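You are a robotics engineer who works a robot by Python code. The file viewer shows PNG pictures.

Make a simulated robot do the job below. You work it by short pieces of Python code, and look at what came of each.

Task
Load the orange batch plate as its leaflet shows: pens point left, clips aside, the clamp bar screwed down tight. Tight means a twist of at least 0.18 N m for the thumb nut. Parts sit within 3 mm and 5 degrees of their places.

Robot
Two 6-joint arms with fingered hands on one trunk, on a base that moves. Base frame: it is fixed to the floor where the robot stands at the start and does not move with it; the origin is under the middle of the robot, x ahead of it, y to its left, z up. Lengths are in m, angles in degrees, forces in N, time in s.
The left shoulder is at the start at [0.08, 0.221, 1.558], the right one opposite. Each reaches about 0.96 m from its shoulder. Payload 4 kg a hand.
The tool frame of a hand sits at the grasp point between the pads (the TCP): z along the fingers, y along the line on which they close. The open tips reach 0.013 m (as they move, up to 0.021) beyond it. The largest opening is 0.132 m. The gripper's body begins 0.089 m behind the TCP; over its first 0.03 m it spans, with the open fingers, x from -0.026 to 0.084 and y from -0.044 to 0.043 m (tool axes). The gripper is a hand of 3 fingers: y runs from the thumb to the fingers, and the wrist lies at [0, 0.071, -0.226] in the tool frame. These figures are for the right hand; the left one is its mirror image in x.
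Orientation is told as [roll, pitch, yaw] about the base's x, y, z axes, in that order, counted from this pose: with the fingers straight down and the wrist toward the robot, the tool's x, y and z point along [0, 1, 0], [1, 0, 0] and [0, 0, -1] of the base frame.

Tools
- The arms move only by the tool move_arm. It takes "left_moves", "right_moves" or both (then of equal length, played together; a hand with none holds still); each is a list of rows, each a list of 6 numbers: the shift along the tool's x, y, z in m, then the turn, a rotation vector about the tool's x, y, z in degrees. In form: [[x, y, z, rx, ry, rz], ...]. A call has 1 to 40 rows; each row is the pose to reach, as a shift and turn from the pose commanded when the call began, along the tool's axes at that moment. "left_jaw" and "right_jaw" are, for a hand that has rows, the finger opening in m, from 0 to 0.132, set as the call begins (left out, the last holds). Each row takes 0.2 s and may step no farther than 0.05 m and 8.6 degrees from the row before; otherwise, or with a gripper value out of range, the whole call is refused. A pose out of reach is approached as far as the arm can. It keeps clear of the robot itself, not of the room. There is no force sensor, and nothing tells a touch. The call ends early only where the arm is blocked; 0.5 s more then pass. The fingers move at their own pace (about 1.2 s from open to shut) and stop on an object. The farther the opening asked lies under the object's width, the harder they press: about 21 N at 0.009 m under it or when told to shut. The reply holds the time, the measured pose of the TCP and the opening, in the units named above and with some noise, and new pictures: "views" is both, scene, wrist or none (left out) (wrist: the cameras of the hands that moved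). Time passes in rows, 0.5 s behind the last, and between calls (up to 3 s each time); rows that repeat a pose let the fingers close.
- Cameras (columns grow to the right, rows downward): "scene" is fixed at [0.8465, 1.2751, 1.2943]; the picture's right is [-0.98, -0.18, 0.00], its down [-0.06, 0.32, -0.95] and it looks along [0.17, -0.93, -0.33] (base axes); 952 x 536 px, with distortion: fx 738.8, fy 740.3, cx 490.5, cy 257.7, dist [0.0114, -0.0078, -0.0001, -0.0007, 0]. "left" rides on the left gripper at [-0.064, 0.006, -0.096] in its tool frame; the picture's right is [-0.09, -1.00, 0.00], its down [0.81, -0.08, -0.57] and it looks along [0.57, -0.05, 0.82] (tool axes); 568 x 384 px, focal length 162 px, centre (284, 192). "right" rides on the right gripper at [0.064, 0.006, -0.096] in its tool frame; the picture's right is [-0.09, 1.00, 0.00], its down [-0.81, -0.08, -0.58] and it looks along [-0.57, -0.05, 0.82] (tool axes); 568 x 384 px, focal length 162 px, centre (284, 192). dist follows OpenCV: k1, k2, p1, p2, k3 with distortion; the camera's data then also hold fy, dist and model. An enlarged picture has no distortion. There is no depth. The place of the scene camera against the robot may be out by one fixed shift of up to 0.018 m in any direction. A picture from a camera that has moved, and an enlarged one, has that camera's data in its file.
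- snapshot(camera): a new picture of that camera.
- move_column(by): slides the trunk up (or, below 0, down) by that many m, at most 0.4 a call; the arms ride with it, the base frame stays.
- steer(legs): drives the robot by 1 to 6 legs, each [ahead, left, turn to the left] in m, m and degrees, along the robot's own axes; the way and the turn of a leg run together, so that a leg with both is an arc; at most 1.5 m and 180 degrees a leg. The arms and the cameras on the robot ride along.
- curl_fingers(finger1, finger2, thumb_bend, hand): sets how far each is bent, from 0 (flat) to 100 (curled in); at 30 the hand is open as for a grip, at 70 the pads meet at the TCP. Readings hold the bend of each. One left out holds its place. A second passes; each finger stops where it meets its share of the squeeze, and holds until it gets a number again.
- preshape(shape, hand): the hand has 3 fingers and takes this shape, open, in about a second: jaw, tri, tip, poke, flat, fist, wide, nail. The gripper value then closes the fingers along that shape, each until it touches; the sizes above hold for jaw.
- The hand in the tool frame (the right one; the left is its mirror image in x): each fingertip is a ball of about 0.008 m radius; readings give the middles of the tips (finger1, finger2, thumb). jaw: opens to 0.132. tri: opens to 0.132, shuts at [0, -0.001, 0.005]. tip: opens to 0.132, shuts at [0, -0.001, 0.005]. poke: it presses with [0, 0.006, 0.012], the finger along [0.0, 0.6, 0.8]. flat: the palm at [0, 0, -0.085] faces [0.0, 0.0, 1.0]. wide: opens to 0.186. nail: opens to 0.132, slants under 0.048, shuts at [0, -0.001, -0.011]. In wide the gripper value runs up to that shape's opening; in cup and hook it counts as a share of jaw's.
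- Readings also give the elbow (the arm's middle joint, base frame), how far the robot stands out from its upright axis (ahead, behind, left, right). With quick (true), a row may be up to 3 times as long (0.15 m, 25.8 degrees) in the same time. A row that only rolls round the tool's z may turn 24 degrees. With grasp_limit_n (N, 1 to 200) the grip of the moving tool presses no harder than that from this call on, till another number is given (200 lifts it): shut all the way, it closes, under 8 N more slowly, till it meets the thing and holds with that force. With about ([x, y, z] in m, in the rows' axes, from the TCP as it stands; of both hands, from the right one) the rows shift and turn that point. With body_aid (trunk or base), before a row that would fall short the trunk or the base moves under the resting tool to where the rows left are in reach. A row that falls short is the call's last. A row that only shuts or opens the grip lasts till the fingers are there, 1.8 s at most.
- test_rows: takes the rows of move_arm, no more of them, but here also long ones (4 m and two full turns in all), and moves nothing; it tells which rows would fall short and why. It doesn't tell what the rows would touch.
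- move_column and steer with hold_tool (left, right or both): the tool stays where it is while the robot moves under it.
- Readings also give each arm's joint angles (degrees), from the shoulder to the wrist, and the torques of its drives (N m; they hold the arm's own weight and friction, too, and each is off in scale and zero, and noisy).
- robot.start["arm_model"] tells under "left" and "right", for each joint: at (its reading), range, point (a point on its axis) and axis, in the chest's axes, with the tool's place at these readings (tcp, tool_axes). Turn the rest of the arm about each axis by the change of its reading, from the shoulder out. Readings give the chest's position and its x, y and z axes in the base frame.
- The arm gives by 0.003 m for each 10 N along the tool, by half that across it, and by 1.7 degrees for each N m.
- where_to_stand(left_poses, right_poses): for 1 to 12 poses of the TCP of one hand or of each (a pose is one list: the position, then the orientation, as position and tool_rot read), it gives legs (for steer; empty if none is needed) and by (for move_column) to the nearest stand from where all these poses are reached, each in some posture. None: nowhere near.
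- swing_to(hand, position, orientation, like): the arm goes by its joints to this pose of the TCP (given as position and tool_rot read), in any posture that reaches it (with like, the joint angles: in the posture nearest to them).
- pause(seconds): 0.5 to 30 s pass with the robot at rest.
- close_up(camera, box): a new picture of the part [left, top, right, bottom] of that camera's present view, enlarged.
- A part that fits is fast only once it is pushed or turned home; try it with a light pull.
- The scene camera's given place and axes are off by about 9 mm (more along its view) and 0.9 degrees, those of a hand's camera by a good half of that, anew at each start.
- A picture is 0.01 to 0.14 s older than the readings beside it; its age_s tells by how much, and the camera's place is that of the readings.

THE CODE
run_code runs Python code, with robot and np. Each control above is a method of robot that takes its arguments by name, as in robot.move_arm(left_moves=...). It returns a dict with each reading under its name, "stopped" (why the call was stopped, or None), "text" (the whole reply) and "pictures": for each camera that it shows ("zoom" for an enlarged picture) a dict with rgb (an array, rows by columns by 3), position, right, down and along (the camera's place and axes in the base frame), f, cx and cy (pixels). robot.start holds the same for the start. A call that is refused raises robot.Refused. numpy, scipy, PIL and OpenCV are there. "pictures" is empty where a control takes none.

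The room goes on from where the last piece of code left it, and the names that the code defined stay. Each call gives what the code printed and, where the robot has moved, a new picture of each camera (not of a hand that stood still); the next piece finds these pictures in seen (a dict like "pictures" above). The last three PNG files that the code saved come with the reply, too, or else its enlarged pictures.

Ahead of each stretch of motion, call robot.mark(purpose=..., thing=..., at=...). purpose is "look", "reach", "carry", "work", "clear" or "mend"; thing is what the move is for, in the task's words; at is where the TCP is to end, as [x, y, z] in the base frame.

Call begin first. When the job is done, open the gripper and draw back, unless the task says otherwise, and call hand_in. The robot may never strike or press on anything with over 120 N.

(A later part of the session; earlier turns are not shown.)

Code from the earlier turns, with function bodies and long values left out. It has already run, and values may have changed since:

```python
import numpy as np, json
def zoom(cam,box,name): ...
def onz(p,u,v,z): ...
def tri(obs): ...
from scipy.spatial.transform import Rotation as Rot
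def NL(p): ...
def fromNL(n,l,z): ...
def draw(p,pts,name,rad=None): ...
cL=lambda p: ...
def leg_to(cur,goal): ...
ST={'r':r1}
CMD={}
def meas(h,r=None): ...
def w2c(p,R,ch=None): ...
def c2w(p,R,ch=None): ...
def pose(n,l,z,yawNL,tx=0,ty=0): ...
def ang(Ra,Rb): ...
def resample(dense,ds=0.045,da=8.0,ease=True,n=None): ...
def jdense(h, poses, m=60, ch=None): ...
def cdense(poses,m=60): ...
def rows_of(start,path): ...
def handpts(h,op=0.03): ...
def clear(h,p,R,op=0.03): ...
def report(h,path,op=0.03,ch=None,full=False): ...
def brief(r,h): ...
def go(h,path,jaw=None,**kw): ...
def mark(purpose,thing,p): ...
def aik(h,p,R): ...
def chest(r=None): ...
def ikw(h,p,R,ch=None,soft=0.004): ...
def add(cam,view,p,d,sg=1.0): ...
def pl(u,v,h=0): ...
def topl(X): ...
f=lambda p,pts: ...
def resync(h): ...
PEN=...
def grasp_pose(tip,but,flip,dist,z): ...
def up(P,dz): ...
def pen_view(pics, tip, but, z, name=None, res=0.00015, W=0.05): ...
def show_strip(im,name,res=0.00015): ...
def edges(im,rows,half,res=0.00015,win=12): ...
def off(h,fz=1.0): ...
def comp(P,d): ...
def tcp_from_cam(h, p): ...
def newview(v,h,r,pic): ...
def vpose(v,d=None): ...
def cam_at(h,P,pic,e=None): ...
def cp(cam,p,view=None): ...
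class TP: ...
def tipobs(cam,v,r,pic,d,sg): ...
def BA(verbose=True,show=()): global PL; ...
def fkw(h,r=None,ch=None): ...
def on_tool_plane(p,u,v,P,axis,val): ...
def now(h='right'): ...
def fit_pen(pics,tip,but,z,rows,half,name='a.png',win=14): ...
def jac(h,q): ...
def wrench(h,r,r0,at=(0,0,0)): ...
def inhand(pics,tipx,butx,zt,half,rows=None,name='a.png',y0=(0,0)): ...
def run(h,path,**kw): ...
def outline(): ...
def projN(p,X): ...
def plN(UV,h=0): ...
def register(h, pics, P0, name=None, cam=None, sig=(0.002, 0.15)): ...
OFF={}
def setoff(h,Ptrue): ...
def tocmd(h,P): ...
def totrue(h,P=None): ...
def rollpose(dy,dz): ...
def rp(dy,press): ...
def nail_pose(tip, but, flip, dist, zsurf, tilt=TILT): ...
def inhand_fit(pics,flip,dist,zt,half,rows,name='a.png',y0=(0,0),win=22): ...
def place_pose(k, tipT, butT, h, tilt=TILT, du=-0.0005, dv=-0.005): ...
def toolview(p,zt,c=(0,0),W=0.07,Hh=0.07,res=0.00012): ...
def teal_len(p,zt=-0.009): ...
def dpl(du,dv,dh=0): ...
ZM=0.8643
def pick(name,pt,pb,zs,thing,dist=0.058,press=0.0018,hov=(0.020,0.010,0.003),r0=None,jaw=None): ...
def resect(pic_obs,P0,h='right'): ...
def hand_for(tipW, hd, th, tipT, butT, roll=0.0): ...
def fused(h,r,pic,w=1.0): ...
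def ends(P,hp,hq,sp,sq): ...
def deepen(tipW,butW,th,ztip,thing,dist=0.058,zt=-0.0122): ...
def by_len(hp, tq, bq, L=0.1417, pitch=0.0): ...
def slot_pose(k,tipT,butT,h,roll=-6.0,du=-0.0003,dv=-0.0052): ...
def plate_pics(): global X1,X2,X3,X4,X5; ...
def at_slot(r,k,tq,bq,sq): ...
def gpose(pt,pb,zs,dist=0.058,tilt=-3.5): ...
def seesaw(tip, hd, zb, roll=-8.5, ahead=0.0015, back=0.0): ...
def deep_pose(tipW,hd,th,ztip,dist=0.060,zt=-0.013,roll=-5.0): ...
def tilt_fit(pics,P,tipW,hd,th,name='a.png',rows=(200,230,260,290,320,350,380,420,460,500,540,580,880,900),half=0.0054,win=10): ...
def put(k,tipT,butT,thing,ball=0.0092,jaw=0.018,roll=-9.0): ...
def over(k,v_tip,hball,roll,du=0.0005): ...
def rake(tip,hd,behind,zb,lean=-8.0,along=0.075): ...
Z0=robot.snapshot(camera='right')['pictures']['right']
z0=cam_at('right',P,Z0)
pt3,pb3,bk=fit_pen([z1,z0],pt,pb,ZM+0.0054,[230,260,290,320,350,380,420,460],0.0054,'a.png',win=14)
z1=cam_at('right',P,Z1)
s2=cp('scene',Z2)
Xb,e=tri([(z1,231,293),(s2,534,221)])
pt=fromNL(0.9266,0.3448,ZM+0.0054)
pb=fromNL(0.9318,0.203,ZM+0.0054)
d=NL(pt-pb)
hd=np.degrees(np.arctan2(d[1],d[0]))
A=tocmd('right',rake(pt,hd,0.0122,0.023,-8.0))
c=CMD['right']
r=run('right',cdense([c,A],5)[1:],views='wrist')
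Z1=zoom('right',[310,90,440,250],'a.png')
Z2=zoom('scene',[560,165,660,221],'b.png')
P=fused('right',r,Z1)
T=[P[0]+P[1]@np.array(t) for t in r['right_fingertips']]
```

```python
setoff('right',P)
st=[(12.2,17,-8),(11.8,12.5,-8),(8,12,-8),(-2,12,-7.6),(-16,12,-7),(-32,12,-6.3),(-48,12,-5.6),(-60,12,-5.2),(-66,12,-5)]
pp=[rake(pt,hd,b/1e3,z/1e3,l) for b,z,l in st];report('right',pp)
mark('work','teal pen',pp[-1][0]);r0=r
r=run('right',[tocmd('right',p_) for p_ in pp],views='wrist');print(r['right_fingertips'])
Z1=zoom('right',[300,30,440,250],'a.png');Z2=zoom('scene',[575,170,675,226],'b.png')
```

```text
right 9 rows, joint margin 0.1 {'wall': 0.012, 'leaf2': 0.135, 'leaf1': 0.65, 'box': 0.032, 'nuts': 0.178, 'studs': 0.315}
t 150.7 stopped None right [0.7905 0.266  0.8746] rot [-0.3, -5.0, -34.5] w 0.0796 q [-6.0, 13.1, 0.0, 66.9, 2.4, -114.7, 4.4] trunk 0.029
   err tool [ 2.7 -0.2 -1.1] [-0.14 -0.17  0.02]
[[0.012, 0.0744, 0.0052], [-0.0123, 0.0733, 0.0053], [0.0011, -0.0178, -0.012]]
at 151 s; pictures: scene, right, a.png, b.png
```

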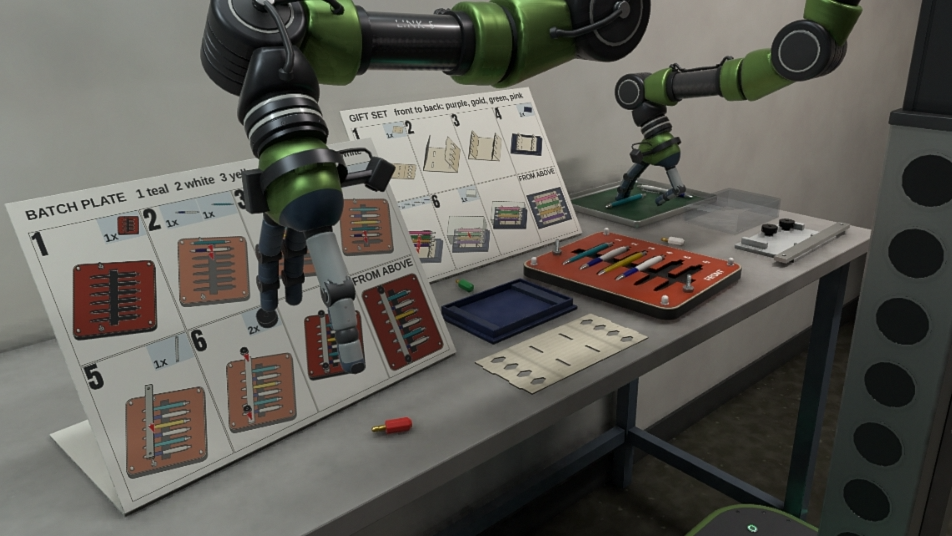

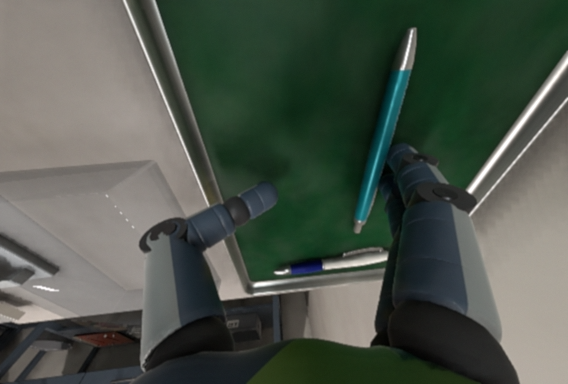

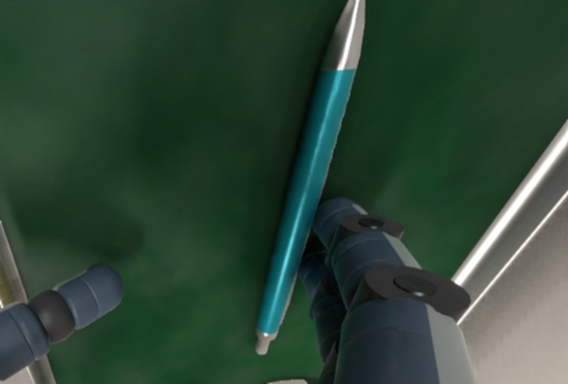

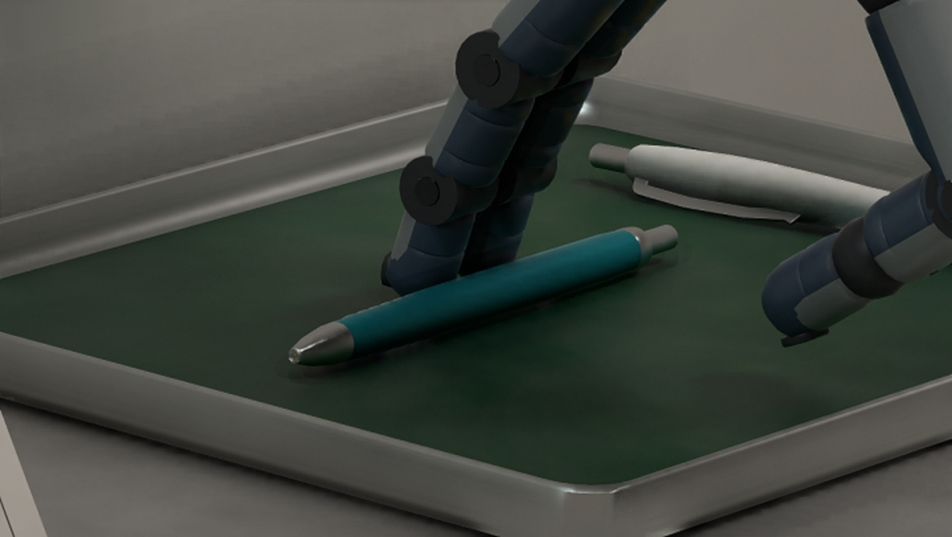

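```python
P=fused('right',r,Z1);print(NL(P[0]),NL(totrue('right')[0]));z1=cam_at('right',P,Z1);z0=cam_at('right',P,r['pictures']['right']);s2=cp('scene',Z2)
Xt,e=tri([(z0,413,28),(s2,293,356)]);print('tip',NL(Xt),e);Xb,e=tri([(z1,261,349),(s2,672,235)]);print('but',NL(Xb),e)
pt=np.r_[Xt[:2],ZM+0.0054];pb=np.r_[Xb[:2],ZM+0.0054];d=NL(pt-pb);hd=np.degrees(np.arctan2(d[1],d[0]));print(hd)
G=gpose(pt,pb,ZM,0.060,-3.5);print(NL(G[0]),ikw('right',*G))
c=CMD['right'];Hc=tocmd('right',up(gpose(pt,pb,ZM,0.060,-5.5),0.022))
v1=(c[0]+fromNL(0.016,0.002,0.008),c[1]@Rot.from_rotvec([-2,0,0],degrees=True).as_matrix())
v2=(c[0]+fromNL(0.036,0.008,0.014),v1[1])
path=[v1,v2]+cdense([v2,Hc],4)[1:]+[Hc]
report('right',path,full=True);print(robot.test_rows(right_moves=rows_of(c,path))['text'])
```

```text
[0.7897 0.266  0.8741] [0.7893 0.2647 0.8748]
tip [0.8495 0.3434 0.8706] [0.0007530550644215496, 0.0007530550644213909]
but [0.8507 0.2023 0.8708] [0.0013033296431075576, 0.001303329643107258]
90.4724276066946
[0.852  0.2834 0.8609] [  -6.7213   29.8563    0.       38.0724    3.8858 -104.3203    5.7684]
[0.807 0.265 0.882] [-0. -7.  2.] [  -6.   15.    0.   66.    2. -114.    4.]
[0.827 0.271 0.888] [-0. -7.  2.] [  -6.   18.    0.   62.    2. -113.    4.]
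[0.836 0.275 0.886] [-0. -6.  1.] [  -6.   20.    0.   58.    3. -112.    5.]
[0.845 0.278 0.884] [-0. -6.  1.] [  -6.   23.    0.   54.    3. -111.    6.]
[0.854 0.282 0.882] [-0. -5.  0.] [  -7.   26.    0.   49.    4. -109.    6.]
[0.854 0.282 0.882] [-0. -5.  0.] [  -7.   26.    0.   49.    4. -109.    6.]
right 6 rows, joint margin 1.2 {'wall': 0.015, 'leaf2': 0.12, 'leaf1': 0.645, 'box': 0.049, 'nuts': 0.195, 'studs': 0.32}
every row is in reach
right fingertips at the last pose, as now bent (base frame): [[0.921, -0.314, 0.884], [0.906, -0.333, 0.884], [0.838, -0.269, 0.892]]
at 151 s; pictures: scene
```

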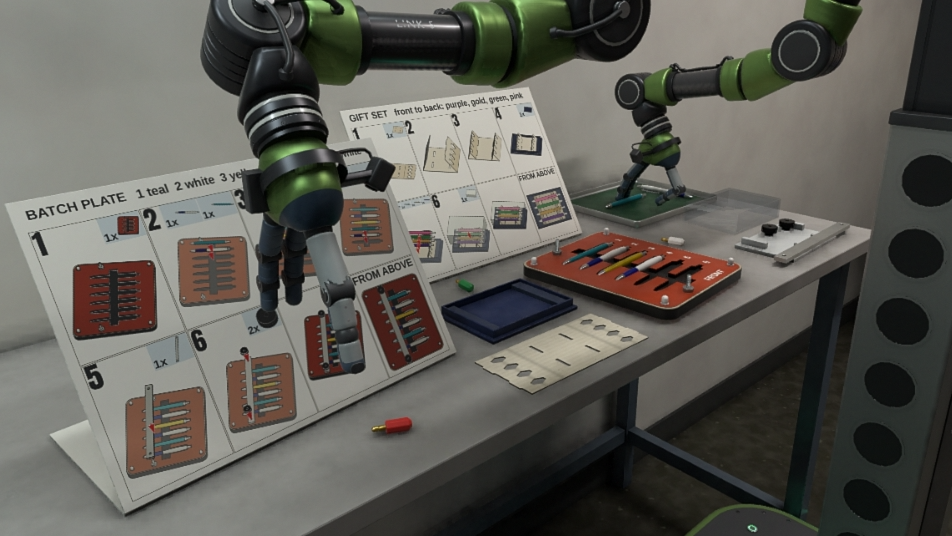

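```python
Hc=tocmd('right',up(gpose(pt,pb,ZM,0.060,-6.5),0.029))
v1=(c[0]+fromNL(0.016,0.002,0.009),c[1]@Rot.from_rotvec([-3,0,0],degrees=True).as_matrix())
v2=(c[0]+fromNL(0.038,0.009,0.018),v1[1])
path=[v1,v2]+cdense([v2,Hc],3)[1:];report('right',path)
mark('reach','teal pen',G[0])
r=run('right',path,jaw=0.018,views='wrist');print(r['right_fingertips'],r['right_shape'],r['right_bend'])
Z1=zoom('right',[235,50,355,270],'a.png');Z2=zoom('scene',[575,170,675,226],'b.png')
```

```text
right 4 rows, joint margin 1.5 {'wall': 0.019, 'leaf2': 0.121, 'leaf1': 0.644, 'box': 0.049, 'nuts': 0.194, 'studs': 0.319}
t 152.2 stopped None right [0.8534 0.2836 0.8897] rot [-0.2, -6.6, -36.1] w 0.0301 q [-7.1, 23.7, 0.0, 54.3, 3.8, -111.2, 7.0] trunk 0.029
   err tool [ 1.5 -0.7 -1.1] [-0.24 -0.06 -0.  ]
[[0.012, 0.0311, -0.0097], [-0.0112, 0.0299, -0.0102], [0.0011, -0.0178, -0.012]] nail [61.0, 61.0, 49.0]
at 153 s; pictures: scene, right, a.png, b.png
```

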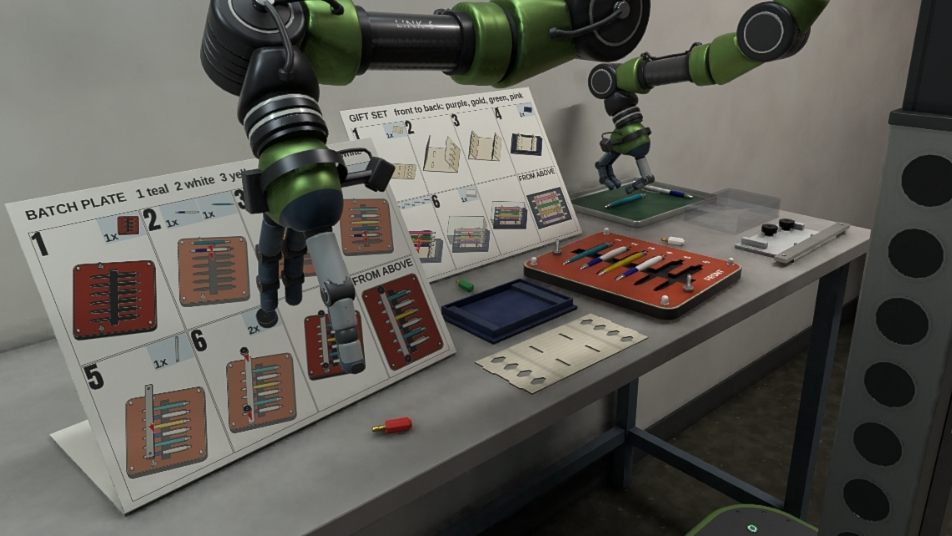

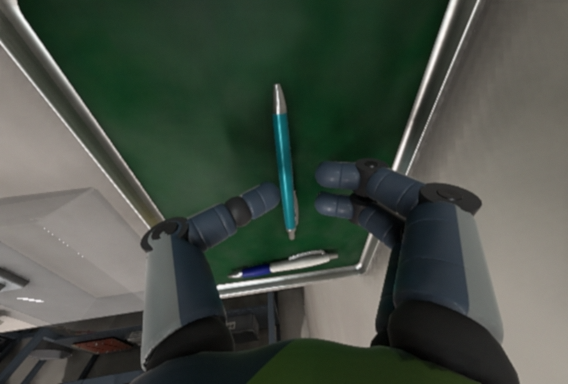

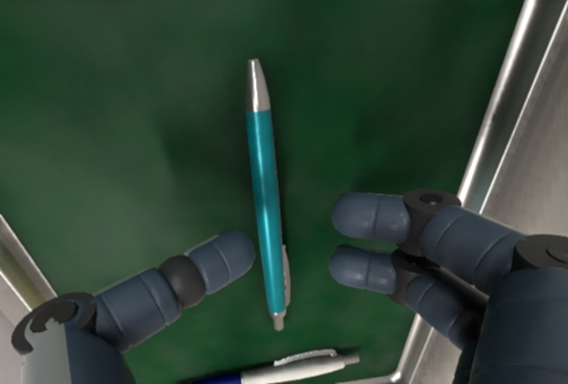

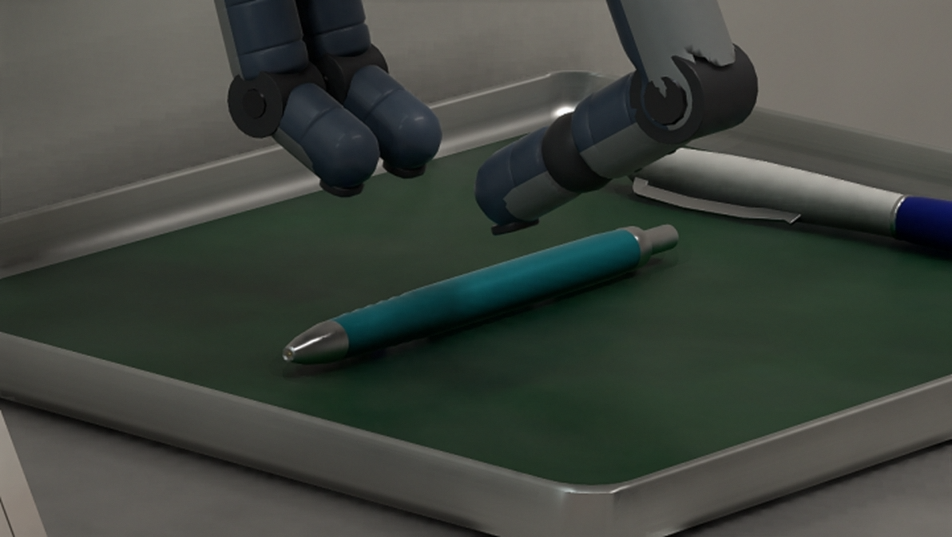

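```python
P=fused('right',r,Z1);print(NL(P[0]),NL(totrue('right')[0]));z1=cam_at('right',P,Z1)
E4=ends(P,Z1,[(253,59),(280,326)],Z2,[(288,355),(672,235)])
pt=onz(z1,253,59,ZM+0.0055);b=onz(z1,280,326,ZM+0.0055);pb=pt+(b-pt)/np.linalg.norm(b-pt)*0.142
pt,pb,bk=fit_pen([z1],pt,pb,ZM+0.0055,[230,260,290,320,350,380,410,450,480,510,540,570],0.0054,'a.png',win=9);print(NL(pt),NL(pb))
```

```text
[0.8534 0.2839 0.8893] [0.8527 0.2834 0.89  ]
world [0.8508 0.3433 0.8701] above mat 5.8 tool [59.5 -4.4 18.7] miss 0.9
world [0.8518 0.1999 0.8696] above mat 5.3 tool [-83.9  -4.5  19.6] miss 2.3
len 0.14342766848182326
[[230.0, -0.1, 10.2], [260.0, -0.0, 10.6], [290.0, 0.0, 10.7], [320.0, -0.0, 10.9], [350.0, 0.1, 11.1], [380.0, -0.1, 11.4], [410.0, -0.0, 11.5], [450.0, 0.0, 11.5], [480.0, 0.1, 11.4], [510.0, 0.0, 11.6], [540.0, -0.0, 11.6], [570.0, 0.0, 11.8]]
[0.8511 0.3435 0.8698] [0.8515 0.2016 0.8698]
at 153 s; pictures: a.png
```

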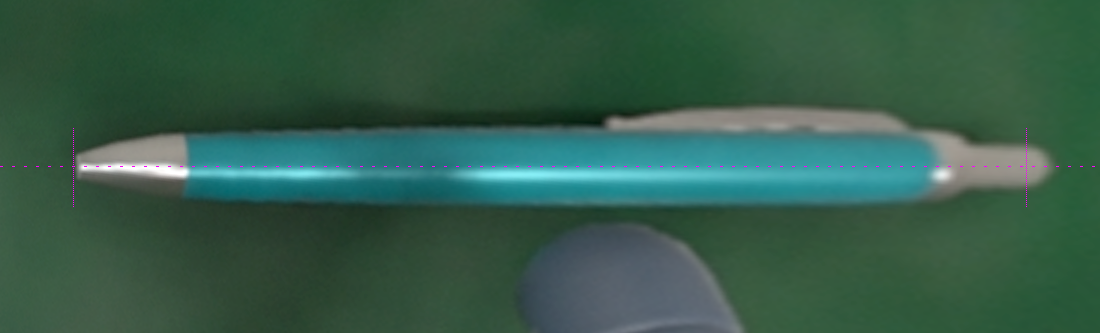

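```python
print(r['stands out'],NL(np.r_[r['robot x, y, heading'][:2],0]),NL(P[0]+P[1]@np.array([0,0.071,-0.226])))
A=zoom('scene',[560,40,700,200],'a.png')
```

```text
[0.648, 0.29, 0.868, 0.298] [0.3126 0.4395 0.    ] [0.8983 0.2848 1.1219]
at 153 s; pictures: a.png
```

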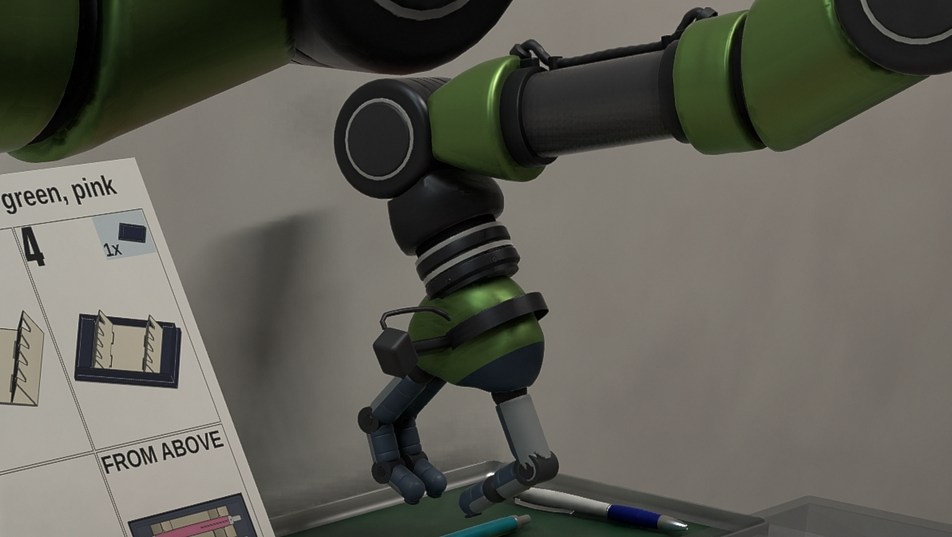

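```python
PEN['tealF']=(pt,pb);setoff('right',(np.r_[P[0][:2],CMD['right'][0][2]+0.0008],P[1]))
G=gpose(pt,pb,ZM,0.060,-4.0);Gc=tocmd('right',G);mark('reach','teal pen',G[0]);r0=r
G1=tocmd('right',up(gpose(pt,pb,ZM,0.060,-5.2),0.018))
r=run('right',[G1]+[up(Gc,z) for z in (0.008,0.002,-0.0026)],views='wrist');print(r['right_fingertips'],'F',wrench('right',r,r0)[0],r['stands out'])
Z1=zoom('right',[235,50,355,270],'b.png');Z2=zoom('scene',[575,170,675,226],'c.png')
tT,bT,bk=inhand_fit([Z1],False,0.060,-0.0097,0.0054,[230,260,290,320,350,380,420,460,880,900],'a.png',win=12);print(tT,bT)
```

```text
t 153.9 stopped None right [0.8544 0.2816 0.8623] rot [0.0, -3.9, -36.3] w 0.0184 q [-6.7, 29.2, 0.0, 39.9, 3.9, -104.9, 5.9] trunk 0.029
   err tool [-0.1  0.5 -4.8] [-0.07 -0.01 -0.06]
[[0.0121, 0.0162, -0.0106], [-0.0119, 0.0169, -0.0107], [-0.0002, -0.017, -0.0136]] F [ 1.2 -1.4 -7.1] [0.657, 0.29, 0.868, 0.297]
[[230.0, 0.0, 9.8], [260.0, 0.1, 9.9], [290.0, 0.0, 10.0], [320.0, -0.0, 10.3], [350.0, -0.0, 10.4], [380.0, -0.0, 10.9], [420.0, -0.0, 11.2], [460.0, -0.0, 11.0], [880.0, -0.0, 10.6], [900.0, -0.0, 10.1]]
[ 0.0599 -0.0006 -0.0097] [-0.0819 -0.0012 -0.0097]
at 154 s; pictures: scene, right, b.png, c.png, a.png
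```

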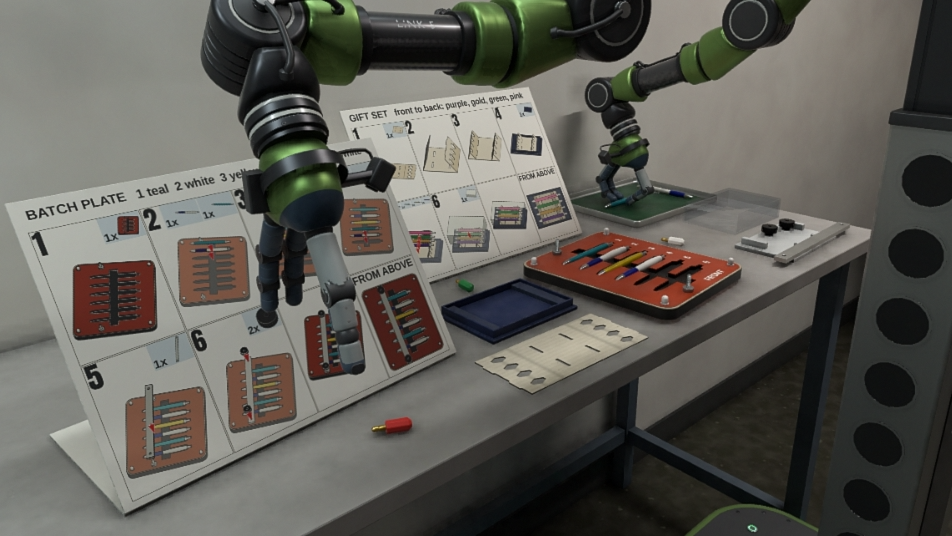

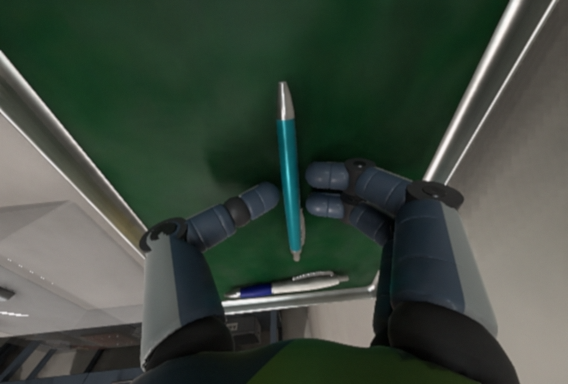

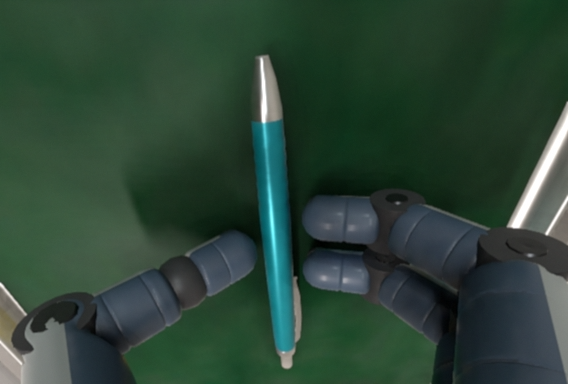

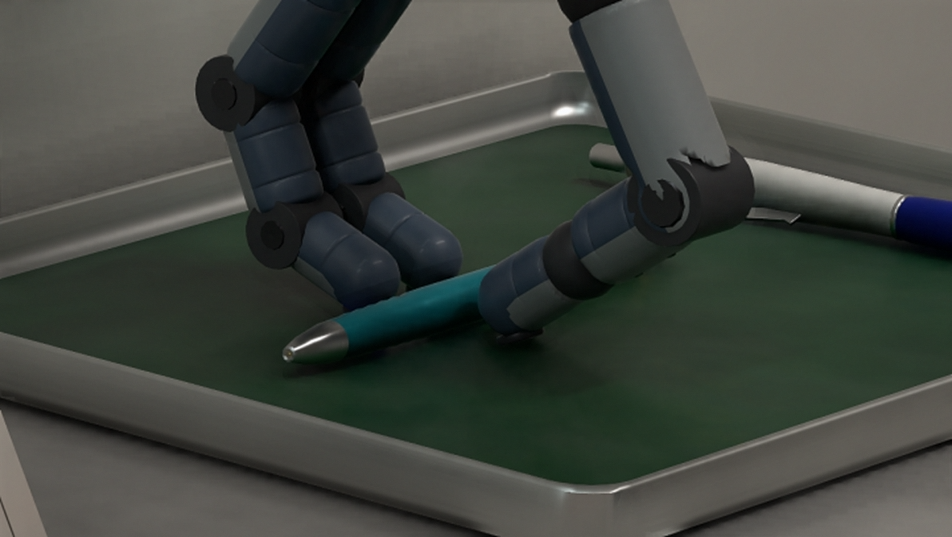

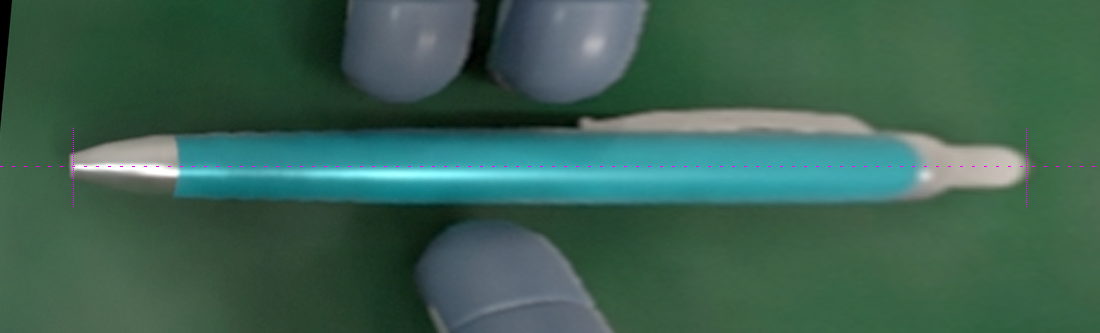

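```python
r=go('right',[CMD['right']],jaw=0.0,grasp_limit_n=5,views='wrist');print(r['right_fingertips'])
Z1=robot.close_up(camera='right',box=[235,50,355,270])['pictures']['zoom']
tT,bT,bk=inhand_fit([Z1],False,0.060,-0.0093,0.0054,[230,260,290,320,350,380,880,900],'c.png',win=12);print(tT,bT)
P=fused('right',r,Z1);print(NL(P[0]),NL(totrue('right')[0]))
tipT=np.array([0.0605,tT[1],-0.0093]);butT=np.array([-0.0815,bT[1],-0.0093])
tW=P[0]+P[1]@tipT;bW=P[0]+P[1]@butT;print(NL(tW),NL(bW));d=NL(tW-bW);hd=np.degrees(np.arctan2(d[1],d[0]));n0,l0=NL(tW)[:2];D=(0.423-l0)*1e3;print(hd,D)
steps=[(3,-1,-3.6,14.0),(22,-5,-7.6,23),(48,-11,-7.8,23.8),(D-9,-15,-7.5,22.8),(D,-16,-6.8,20.3)]
pp=[hand_for(fromNL(n0+n/1e3,l0+s/1e3,ZM+h/1e3),hd,th,tipT,butT,roll=-4.0) for s,n,th,h in steps];report('right',pp)
mark('carry','teal pen',pp[-1][0]);r0=r
r=run('right',[tocmd('right',p_) for p_ in pp],views='wrist');print(r['right_fingertips'])
Z1=zoom('right',[235,50,355,270],'a.png');Z2=zoom('scene',[565,175,665,231],'b.png')
```

```text
t 155.1 stopped None right [0.8531 0.2825 0.8602] rot [0.0, -3.9, -36.3] w 0.0098 q [-6.7, 29.2, 0.0, 39.8, 3.9, -104.8, 5.9] trunk 0.029
   err tool [ 0.8 -0.9 -2.8] [-0.07 -0.01 -0.06]
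[[0.0114, 0.0104, -0.0109], [-0.0115, 0.0111, -0.012], [-0.0005, -0.0135, -0.0137]]
[[230.0, 0.0, 10.0], [260.0, 0.1, 10.2], [290.0, -0.0, 10.3], [320.0, -0.1, 10.2], [350.0, -0.2, 10.6], [380.0, -0.7, 10.0], [880.0, 0.2, 11.7], [900.0, -0.2, 10.6]]
[ 0.0599 -0.0015 -0.0093] [-0.0819 -0.001  -0.0093]
[0.8531 0.2829 0.8601] [0.8534 0.2835 0.8583]
[0.8507 0.3434 0.8692] [0.8518 0.2014 0.8693]
90.43219299069885 79.61942411469686
right 5 rows, joint margin 7.8 {'wall': 0.011, 'leaf2': 0.054, 'leaf1': 0.576, 'box': 0.092, 'nuts': 0.226, 'studs': 0.254}
t 156.7 stopped None right [0.837  0.3644 0.8679] rot [7.0, -3.8, -36.7] w 0.0002 q [-13.1, 26.8, 0.0, 45.0, 13.6, -106.0, 10.0] trunk 0.029
   err tool [ 2.2 -0.9 -0.2] [-0.01  0.17 -0.08]
[[0.0122, 0.0044, -0.0117], [-0.0121, 0.0033, -0.0119], [0.0003, -0.005, -0.0128]]
at 157 s; pictures: scene, right, c.png, a.png, b.png
```

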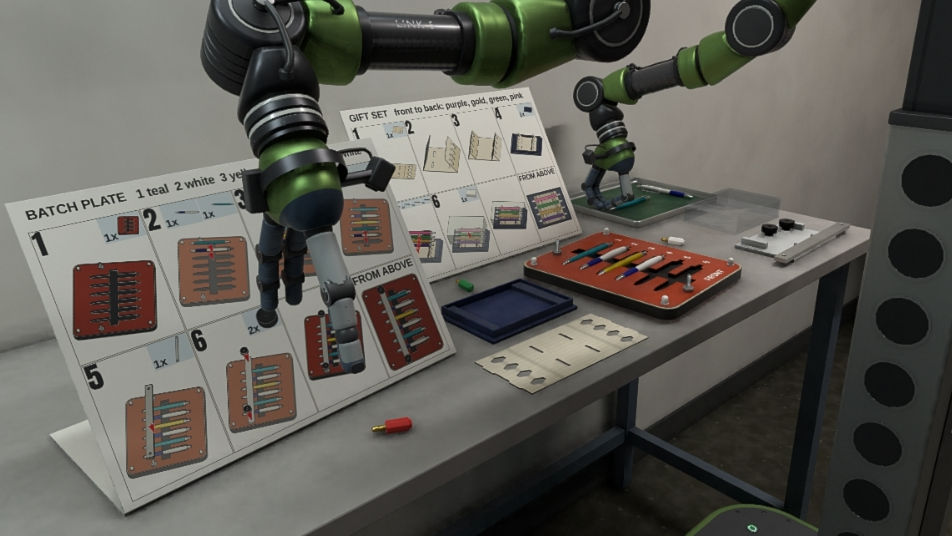

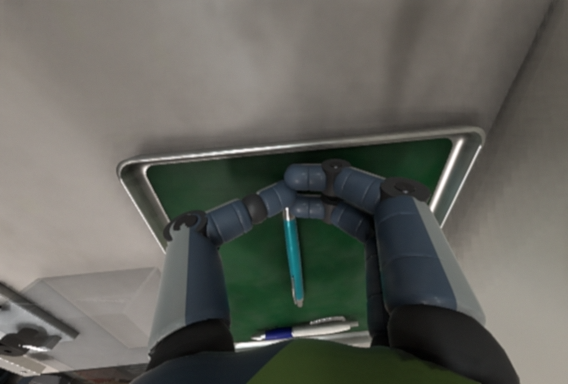

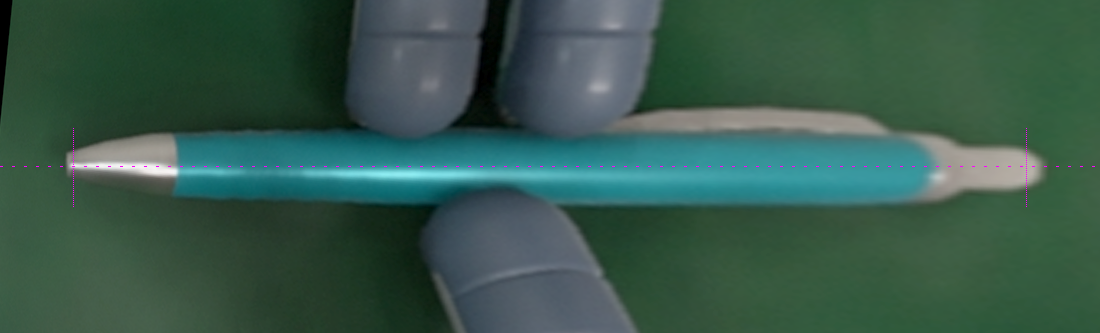

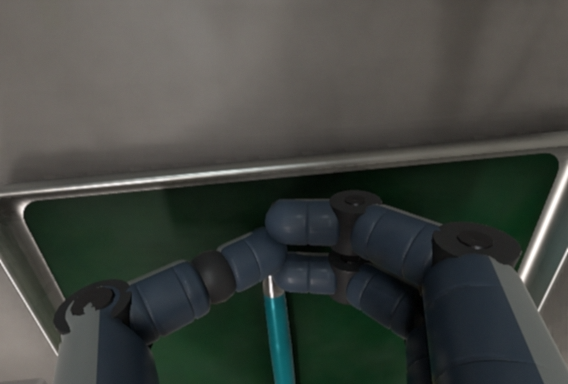

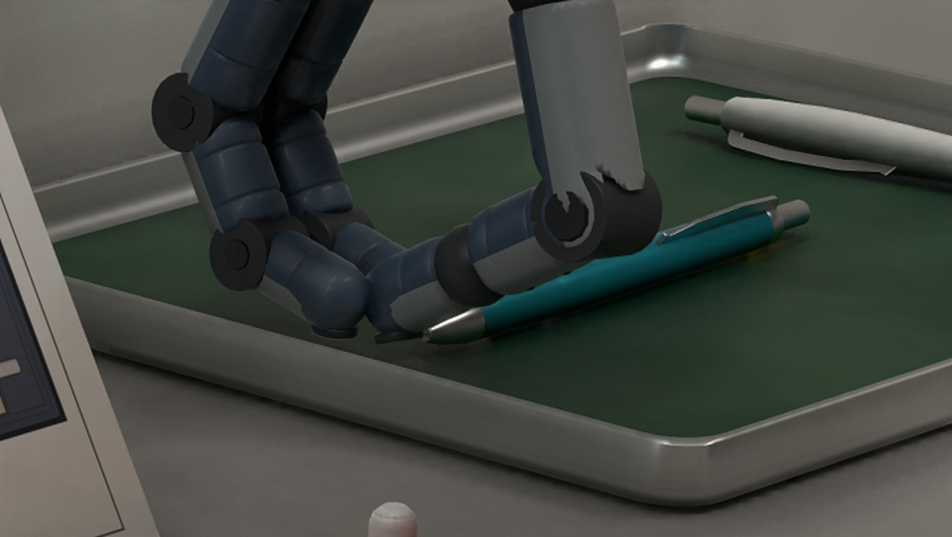

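```python
Z1=zoom('right',[255,195,335,315],'a.png');Z2=zoom('scene',[595,185,665,225],'b.png')
P=fused('right',r,Z1);z1=cam_at('right',P,Z1);s2=cp('scene',Z2);print(NL(P[0]))
```

```text
[0.8368 0.3646 0.8679]
at 157 s; pictures: a.png, b.png
```

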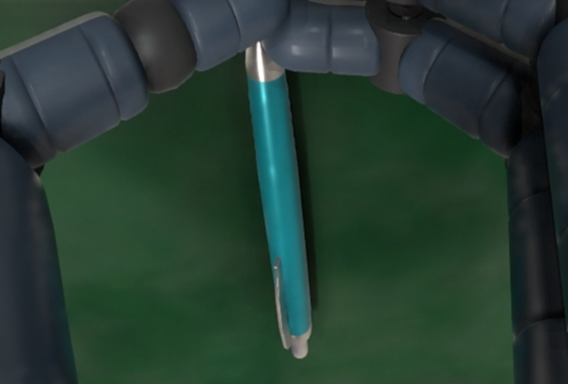

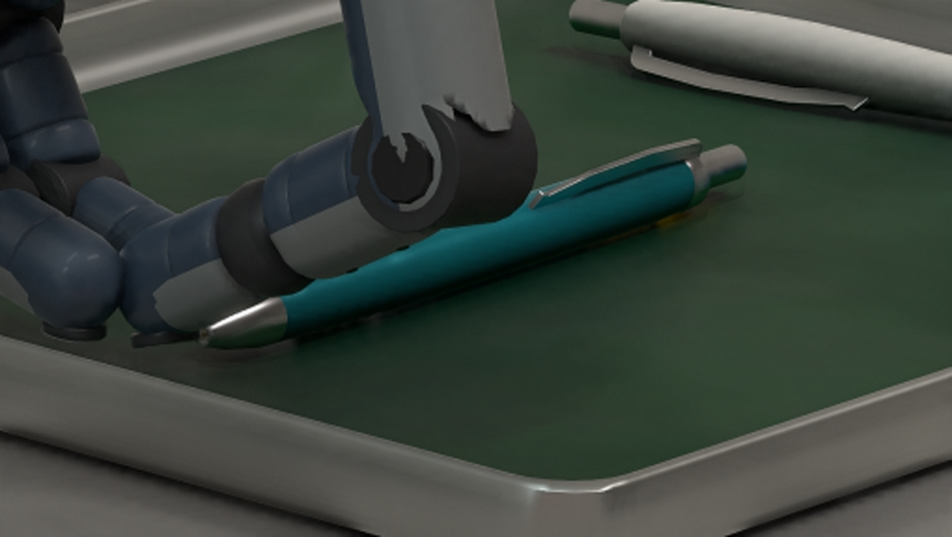

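```python
Xj,e=tri([(z1,266,77),(s2,281,317)]);print('junc',NL(Xj),e);Xb,e=tri([(z1,300,352),(s2,740,160)]);print('but',NL(Xb),e)
Xj=onz(z1,266,77,ZM+0.0056);Xb=onz(z1,300,352,ZM+0.0056);d=(Xj-Xb)/np.linalg.norm(Xj-Xb);pt=Xj+d*0.0163;pb=pt-d*0.142;hd=np.degrees(np.arctan2(NL(d)[1],NL(d)[0]));print(NL(pt),NL(pb),hd)
TH=np.array([0.0005,-0.051,0.004])
def thumb_at(p,yaw,roll=-8.5,ty=0):
    R=pose(0,0,0,yaw,roll,ty)[1];return p-R@TH,R
mid=pt-d*0.068;nb=fromNL(np.sin(np.radians(hd)),-np.cos(np.radians(hd)),0)
def side(b,z,yaw): return thumb_at(np.r_[(mid+nb*b)[:2],ZM+z],yaw)
c=CMD['right'];OFF['right']=(fromNL(-0.001,0.001,0.001),np.eye(3))
A=[tocmd('right',side(*x)) for x in [(-0.022,0.032,-72),(-0.019,0.018,-78),(-0.016,0.0115,-80),(-0.009,0.0115,-80),(-0.002,0.0115,-80),(0.005,0.0115,-80)]]
vias=[(c[0]+fromNL(0,0,0.016),c[1]),pose(0.83,0.335,0.905,-18,-8,3),pose(0.83,0.275,0.912,-48,-8.5),A[0]]
path=[up(c,0.005),vias[0]]+resample(jdense('right',vias),ease=False,da=8.4)+A[1:]
report('right',path,0.085,full=True);print(robot.test_rows(right_moves=rows_of(c,path))['text'])
print([NL(p[0]+p[1]@np.array([0,0.0505,0.005])).round(3) for p in path[-6:]])
```

```text
junc [0.8321 0.3327 0.8683] [0.0006461957126326245, 0.0006461957126324662]
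but [0.8343 0.2079 0.8694] [0.00023460966882176676, 0.0002346096688217563]
[0.8322 0.3509 0.8699] [0.8344 0.2089 0.8699] 90.8899753977564
[0.838 0.362 0.873] [ 7. -4. -0.] [ -13.   27.    0.   46.   13. -107.   10.]
[0.838 0.362 0.884] [ 7. -4. -0.] [ -13.   26.    0.   49.   14. -109.   11.]
[0.836 0.352 0.893] [ 5. -6. -8.] [ -12.   21.    0.   59.   16. -110.   19.]
[0.832 0.34  0.903] [  4.  -8. -15.] [ -11.   18.    0.   66.   18. -111.   27.]
[0.828 0.326 0.907] [  2.  -8. -23.] [ -10.   16.    0.   69.   20. -111.   35.]
[0.829 0.31  0.91 ] [  1.  -8. -31.] [  -8.   15.    0.   70.   21. -110.   41.]
[0.83  0.293 0.912] [  1.  -8. -39.] [  -6.   15.    0.   72.   23. -108.   47.]
[0.83  0.276 0.912] [  0.  -9. -47.] [  -3.   14.    0.   73.   25. -106.   53.]
[0.828 0.261 0.911] [ -0.  -9. -56.] [  -1.   13.    0.   74.   27. -104.   59.]
[0.828 0.247 0.909] [ -0.  -9. -64.] [   1.   12.    0.   75.   28. -101.   65.]
[0.827 0.234 0.907] [  0.  -8. -72.] [  3.  11.   0.  75.  30. -98.  70.]
[0.825 0.233 0.893] [  0.  -9. -78.] [  3.  11.   0.  74.  30. -93.  74.]
[0.826 0.232 0.886] [  0.  -9. -80.] [  3.  11.   0.  72.  31. -91.  75.]
[0.833 0.233 0.886] [  0.  -9. -80.] [  3.  12.   0.  71.  31. -91.  75.]
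[0.84  0.233 0.886] [  0.  -9. -80.] [  3.  13.   0.  69.  31. -90.  75.]
[0.847 0.233 0.886] [  0.  -9. -80.] [  3.  15.   0.  67.  31. -90.  74.]
right 16 rows, joint margin 4.2 {'wall': 0.025, 'leaf2': 0.056, 'leaf1': 0.576, 'box': 0.086, 'nuts': 0.213, 'studs': 0.257}
every row is in reach
right fingertips at the last pose, as now bent (base frame): [[0.829, -0.323, 0.899], [0.807, -0.312, 0.899], [0.822, -0.309, 0.899]]
[array([0.843, 0.186, 0.909]), array([0.836, 0.183, 0.895]), array([0.835, 0.183, 0.889]), array([0.842, 0.183, 0.889]), array([0.849, 0.183, 0.889]), array([0.856, 0.183, 0.889])]
at 157 s; pictures: scene
```

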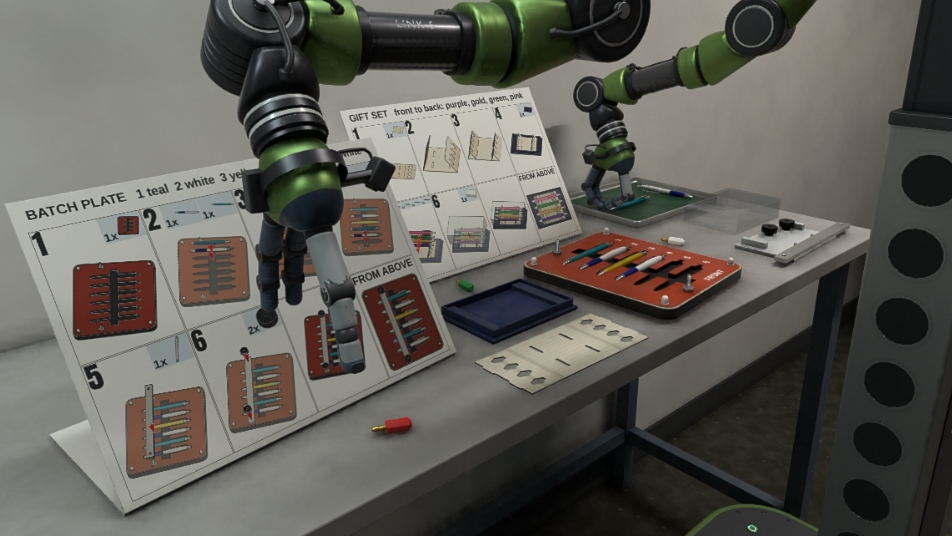

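```python
path=[up(c,0.006),up(c,0.018)]+resample(jdense('right',[up(c,0.018)]+vias[1:]),ease=False,da=8.4)
mark('mend','teal pen',side(0.005,0.0115,-80)[0])
r=run('right',path,jaw=0.085,grasp_limit_n=200,views='wrist');print(r['right_fingertips'])
Z1=zoom('right',[170,40,330,260],'a.png');Z2=zoom('scene',[595,175,675,225],'b.png')
```

```text
t 159.7 stopped None right [0.8238 0.2331 0.9069] rot [0.2, -8.6, -108.6] w 0.085 q [2.8, 10.5, 0.0, 76.6, 29.7, -97.9, 70.4] trunk 0.029
   err tool [-3.4 -0.2 -0.1] [-0.1   0.19  0.1 ]
[[0.0114, 0.05, 0.0047], [-0.0121, 0.0504, 0.0064], [0.0001, -0.0521, 0.0039]]
at 160 s; pictures: scene, right, a.png, b.png
```

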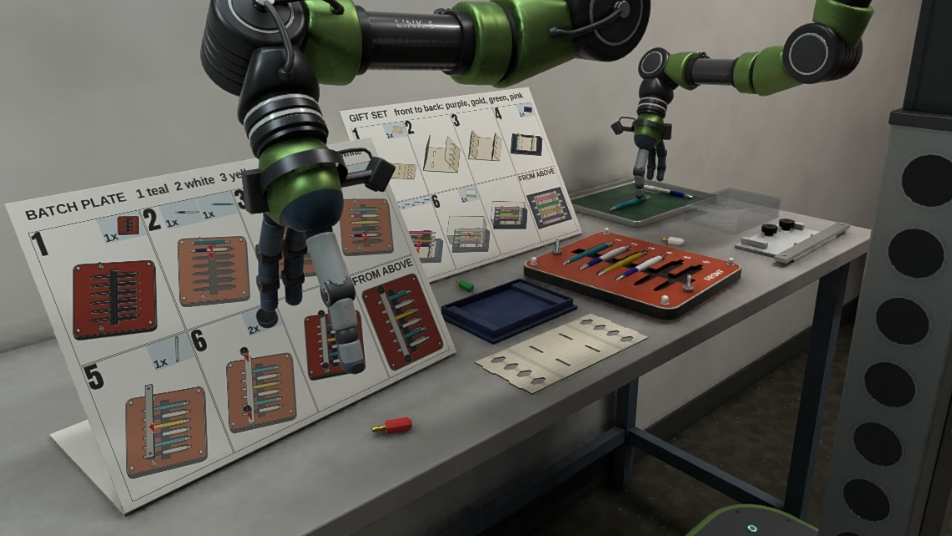

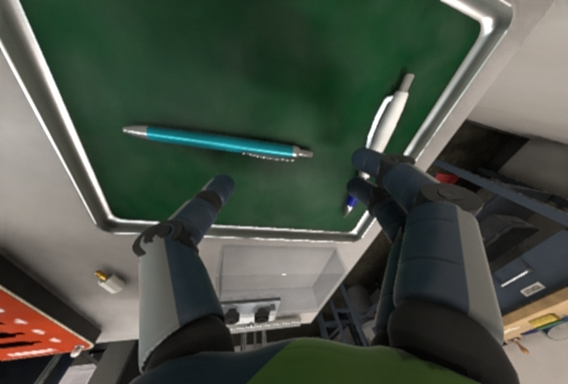

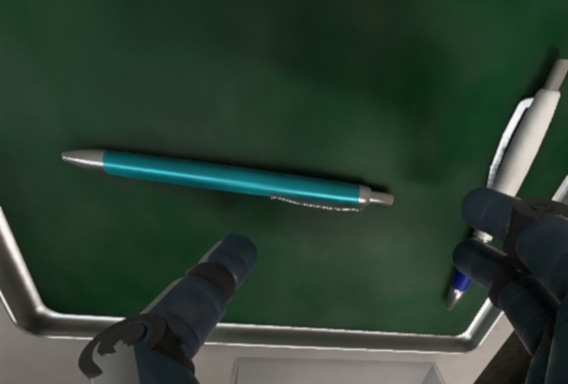

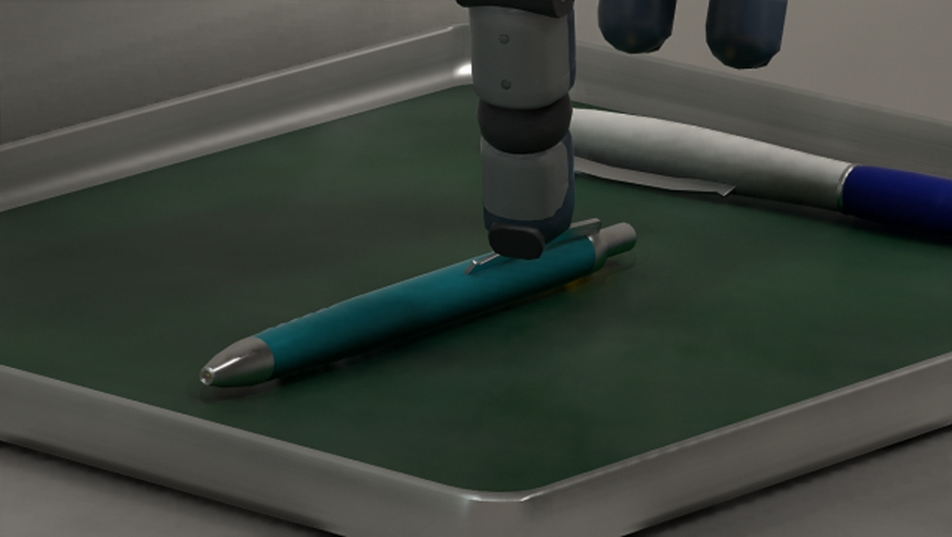

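```python
P=fused('right',r,Z1);print(NL(P[0]),NL(totrue('right')[0]));z1=cam_at('right',P,Z1);s2=cp('scene',Z2)
E4=ends(P,Z1,[(62,155),(392,200)],Z2,[(207,375),(630,234)])
pt=onz(z1,62,155,ZM+0.0056);pb=onz(z1,392,200,ZM+0.0056);print(NL(pt),NL(pb));d=(pt-pb)/np.linalg.norm(pt-pb);hd=np.degrees(np.arctan2(NL(d)[1],NL(d)[0]))
setoff('right',P);mid=pt-d*0.066;nb=fromNL(np.sin(np.radians(hd)),-np.cos(np.radians(hd)),0)
pp=[side(*x) for x in [(-0.019,0.019,-78),(-0.016,0.011,-82),(-0.011,0.011,-82),(-0.006,0.011,-82),(-0.001,0.011,-82),(0.0015,0.011,-82)]]
r=run('right',[tocmd('right',p_) for p_ in pp],views='wrist')
Z1=zoom('right',[130,60,330,260],'a.png');Z2=zoom('scene',[590,175,670,225],'b.png')
```

```text
[0.8246 0.2342 0.9073] [0.8261 0.235  0.9078]
world [0.8312 0.3532 0.8703] above mat 6.0 tool [  42.8 -115.5   20.2] miss 2.2
world [0.8347 0.2099 0.8698] above mat 5.5 tool [ 2.1 20.4 41. ] miss 2.1
len 0.14336463854822565
[0.8319 0.3542 0.8699] [0.8356 0.2108 0.8699]
t 161.2 stopped None right [0.8403 0.2398 0.887 ] rot [0.0, -8.4, -118.1] w 0.085 q [2.2, 13.3, 0.0, 69.4, 30.9, -89.2, 77.0] trunk 0.029
   err tool [-3.6 -1.6 -0.9] [ 0.07  0.18 -0.28]
at 161 s; pictures: scene, right, a.png, b.png
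```

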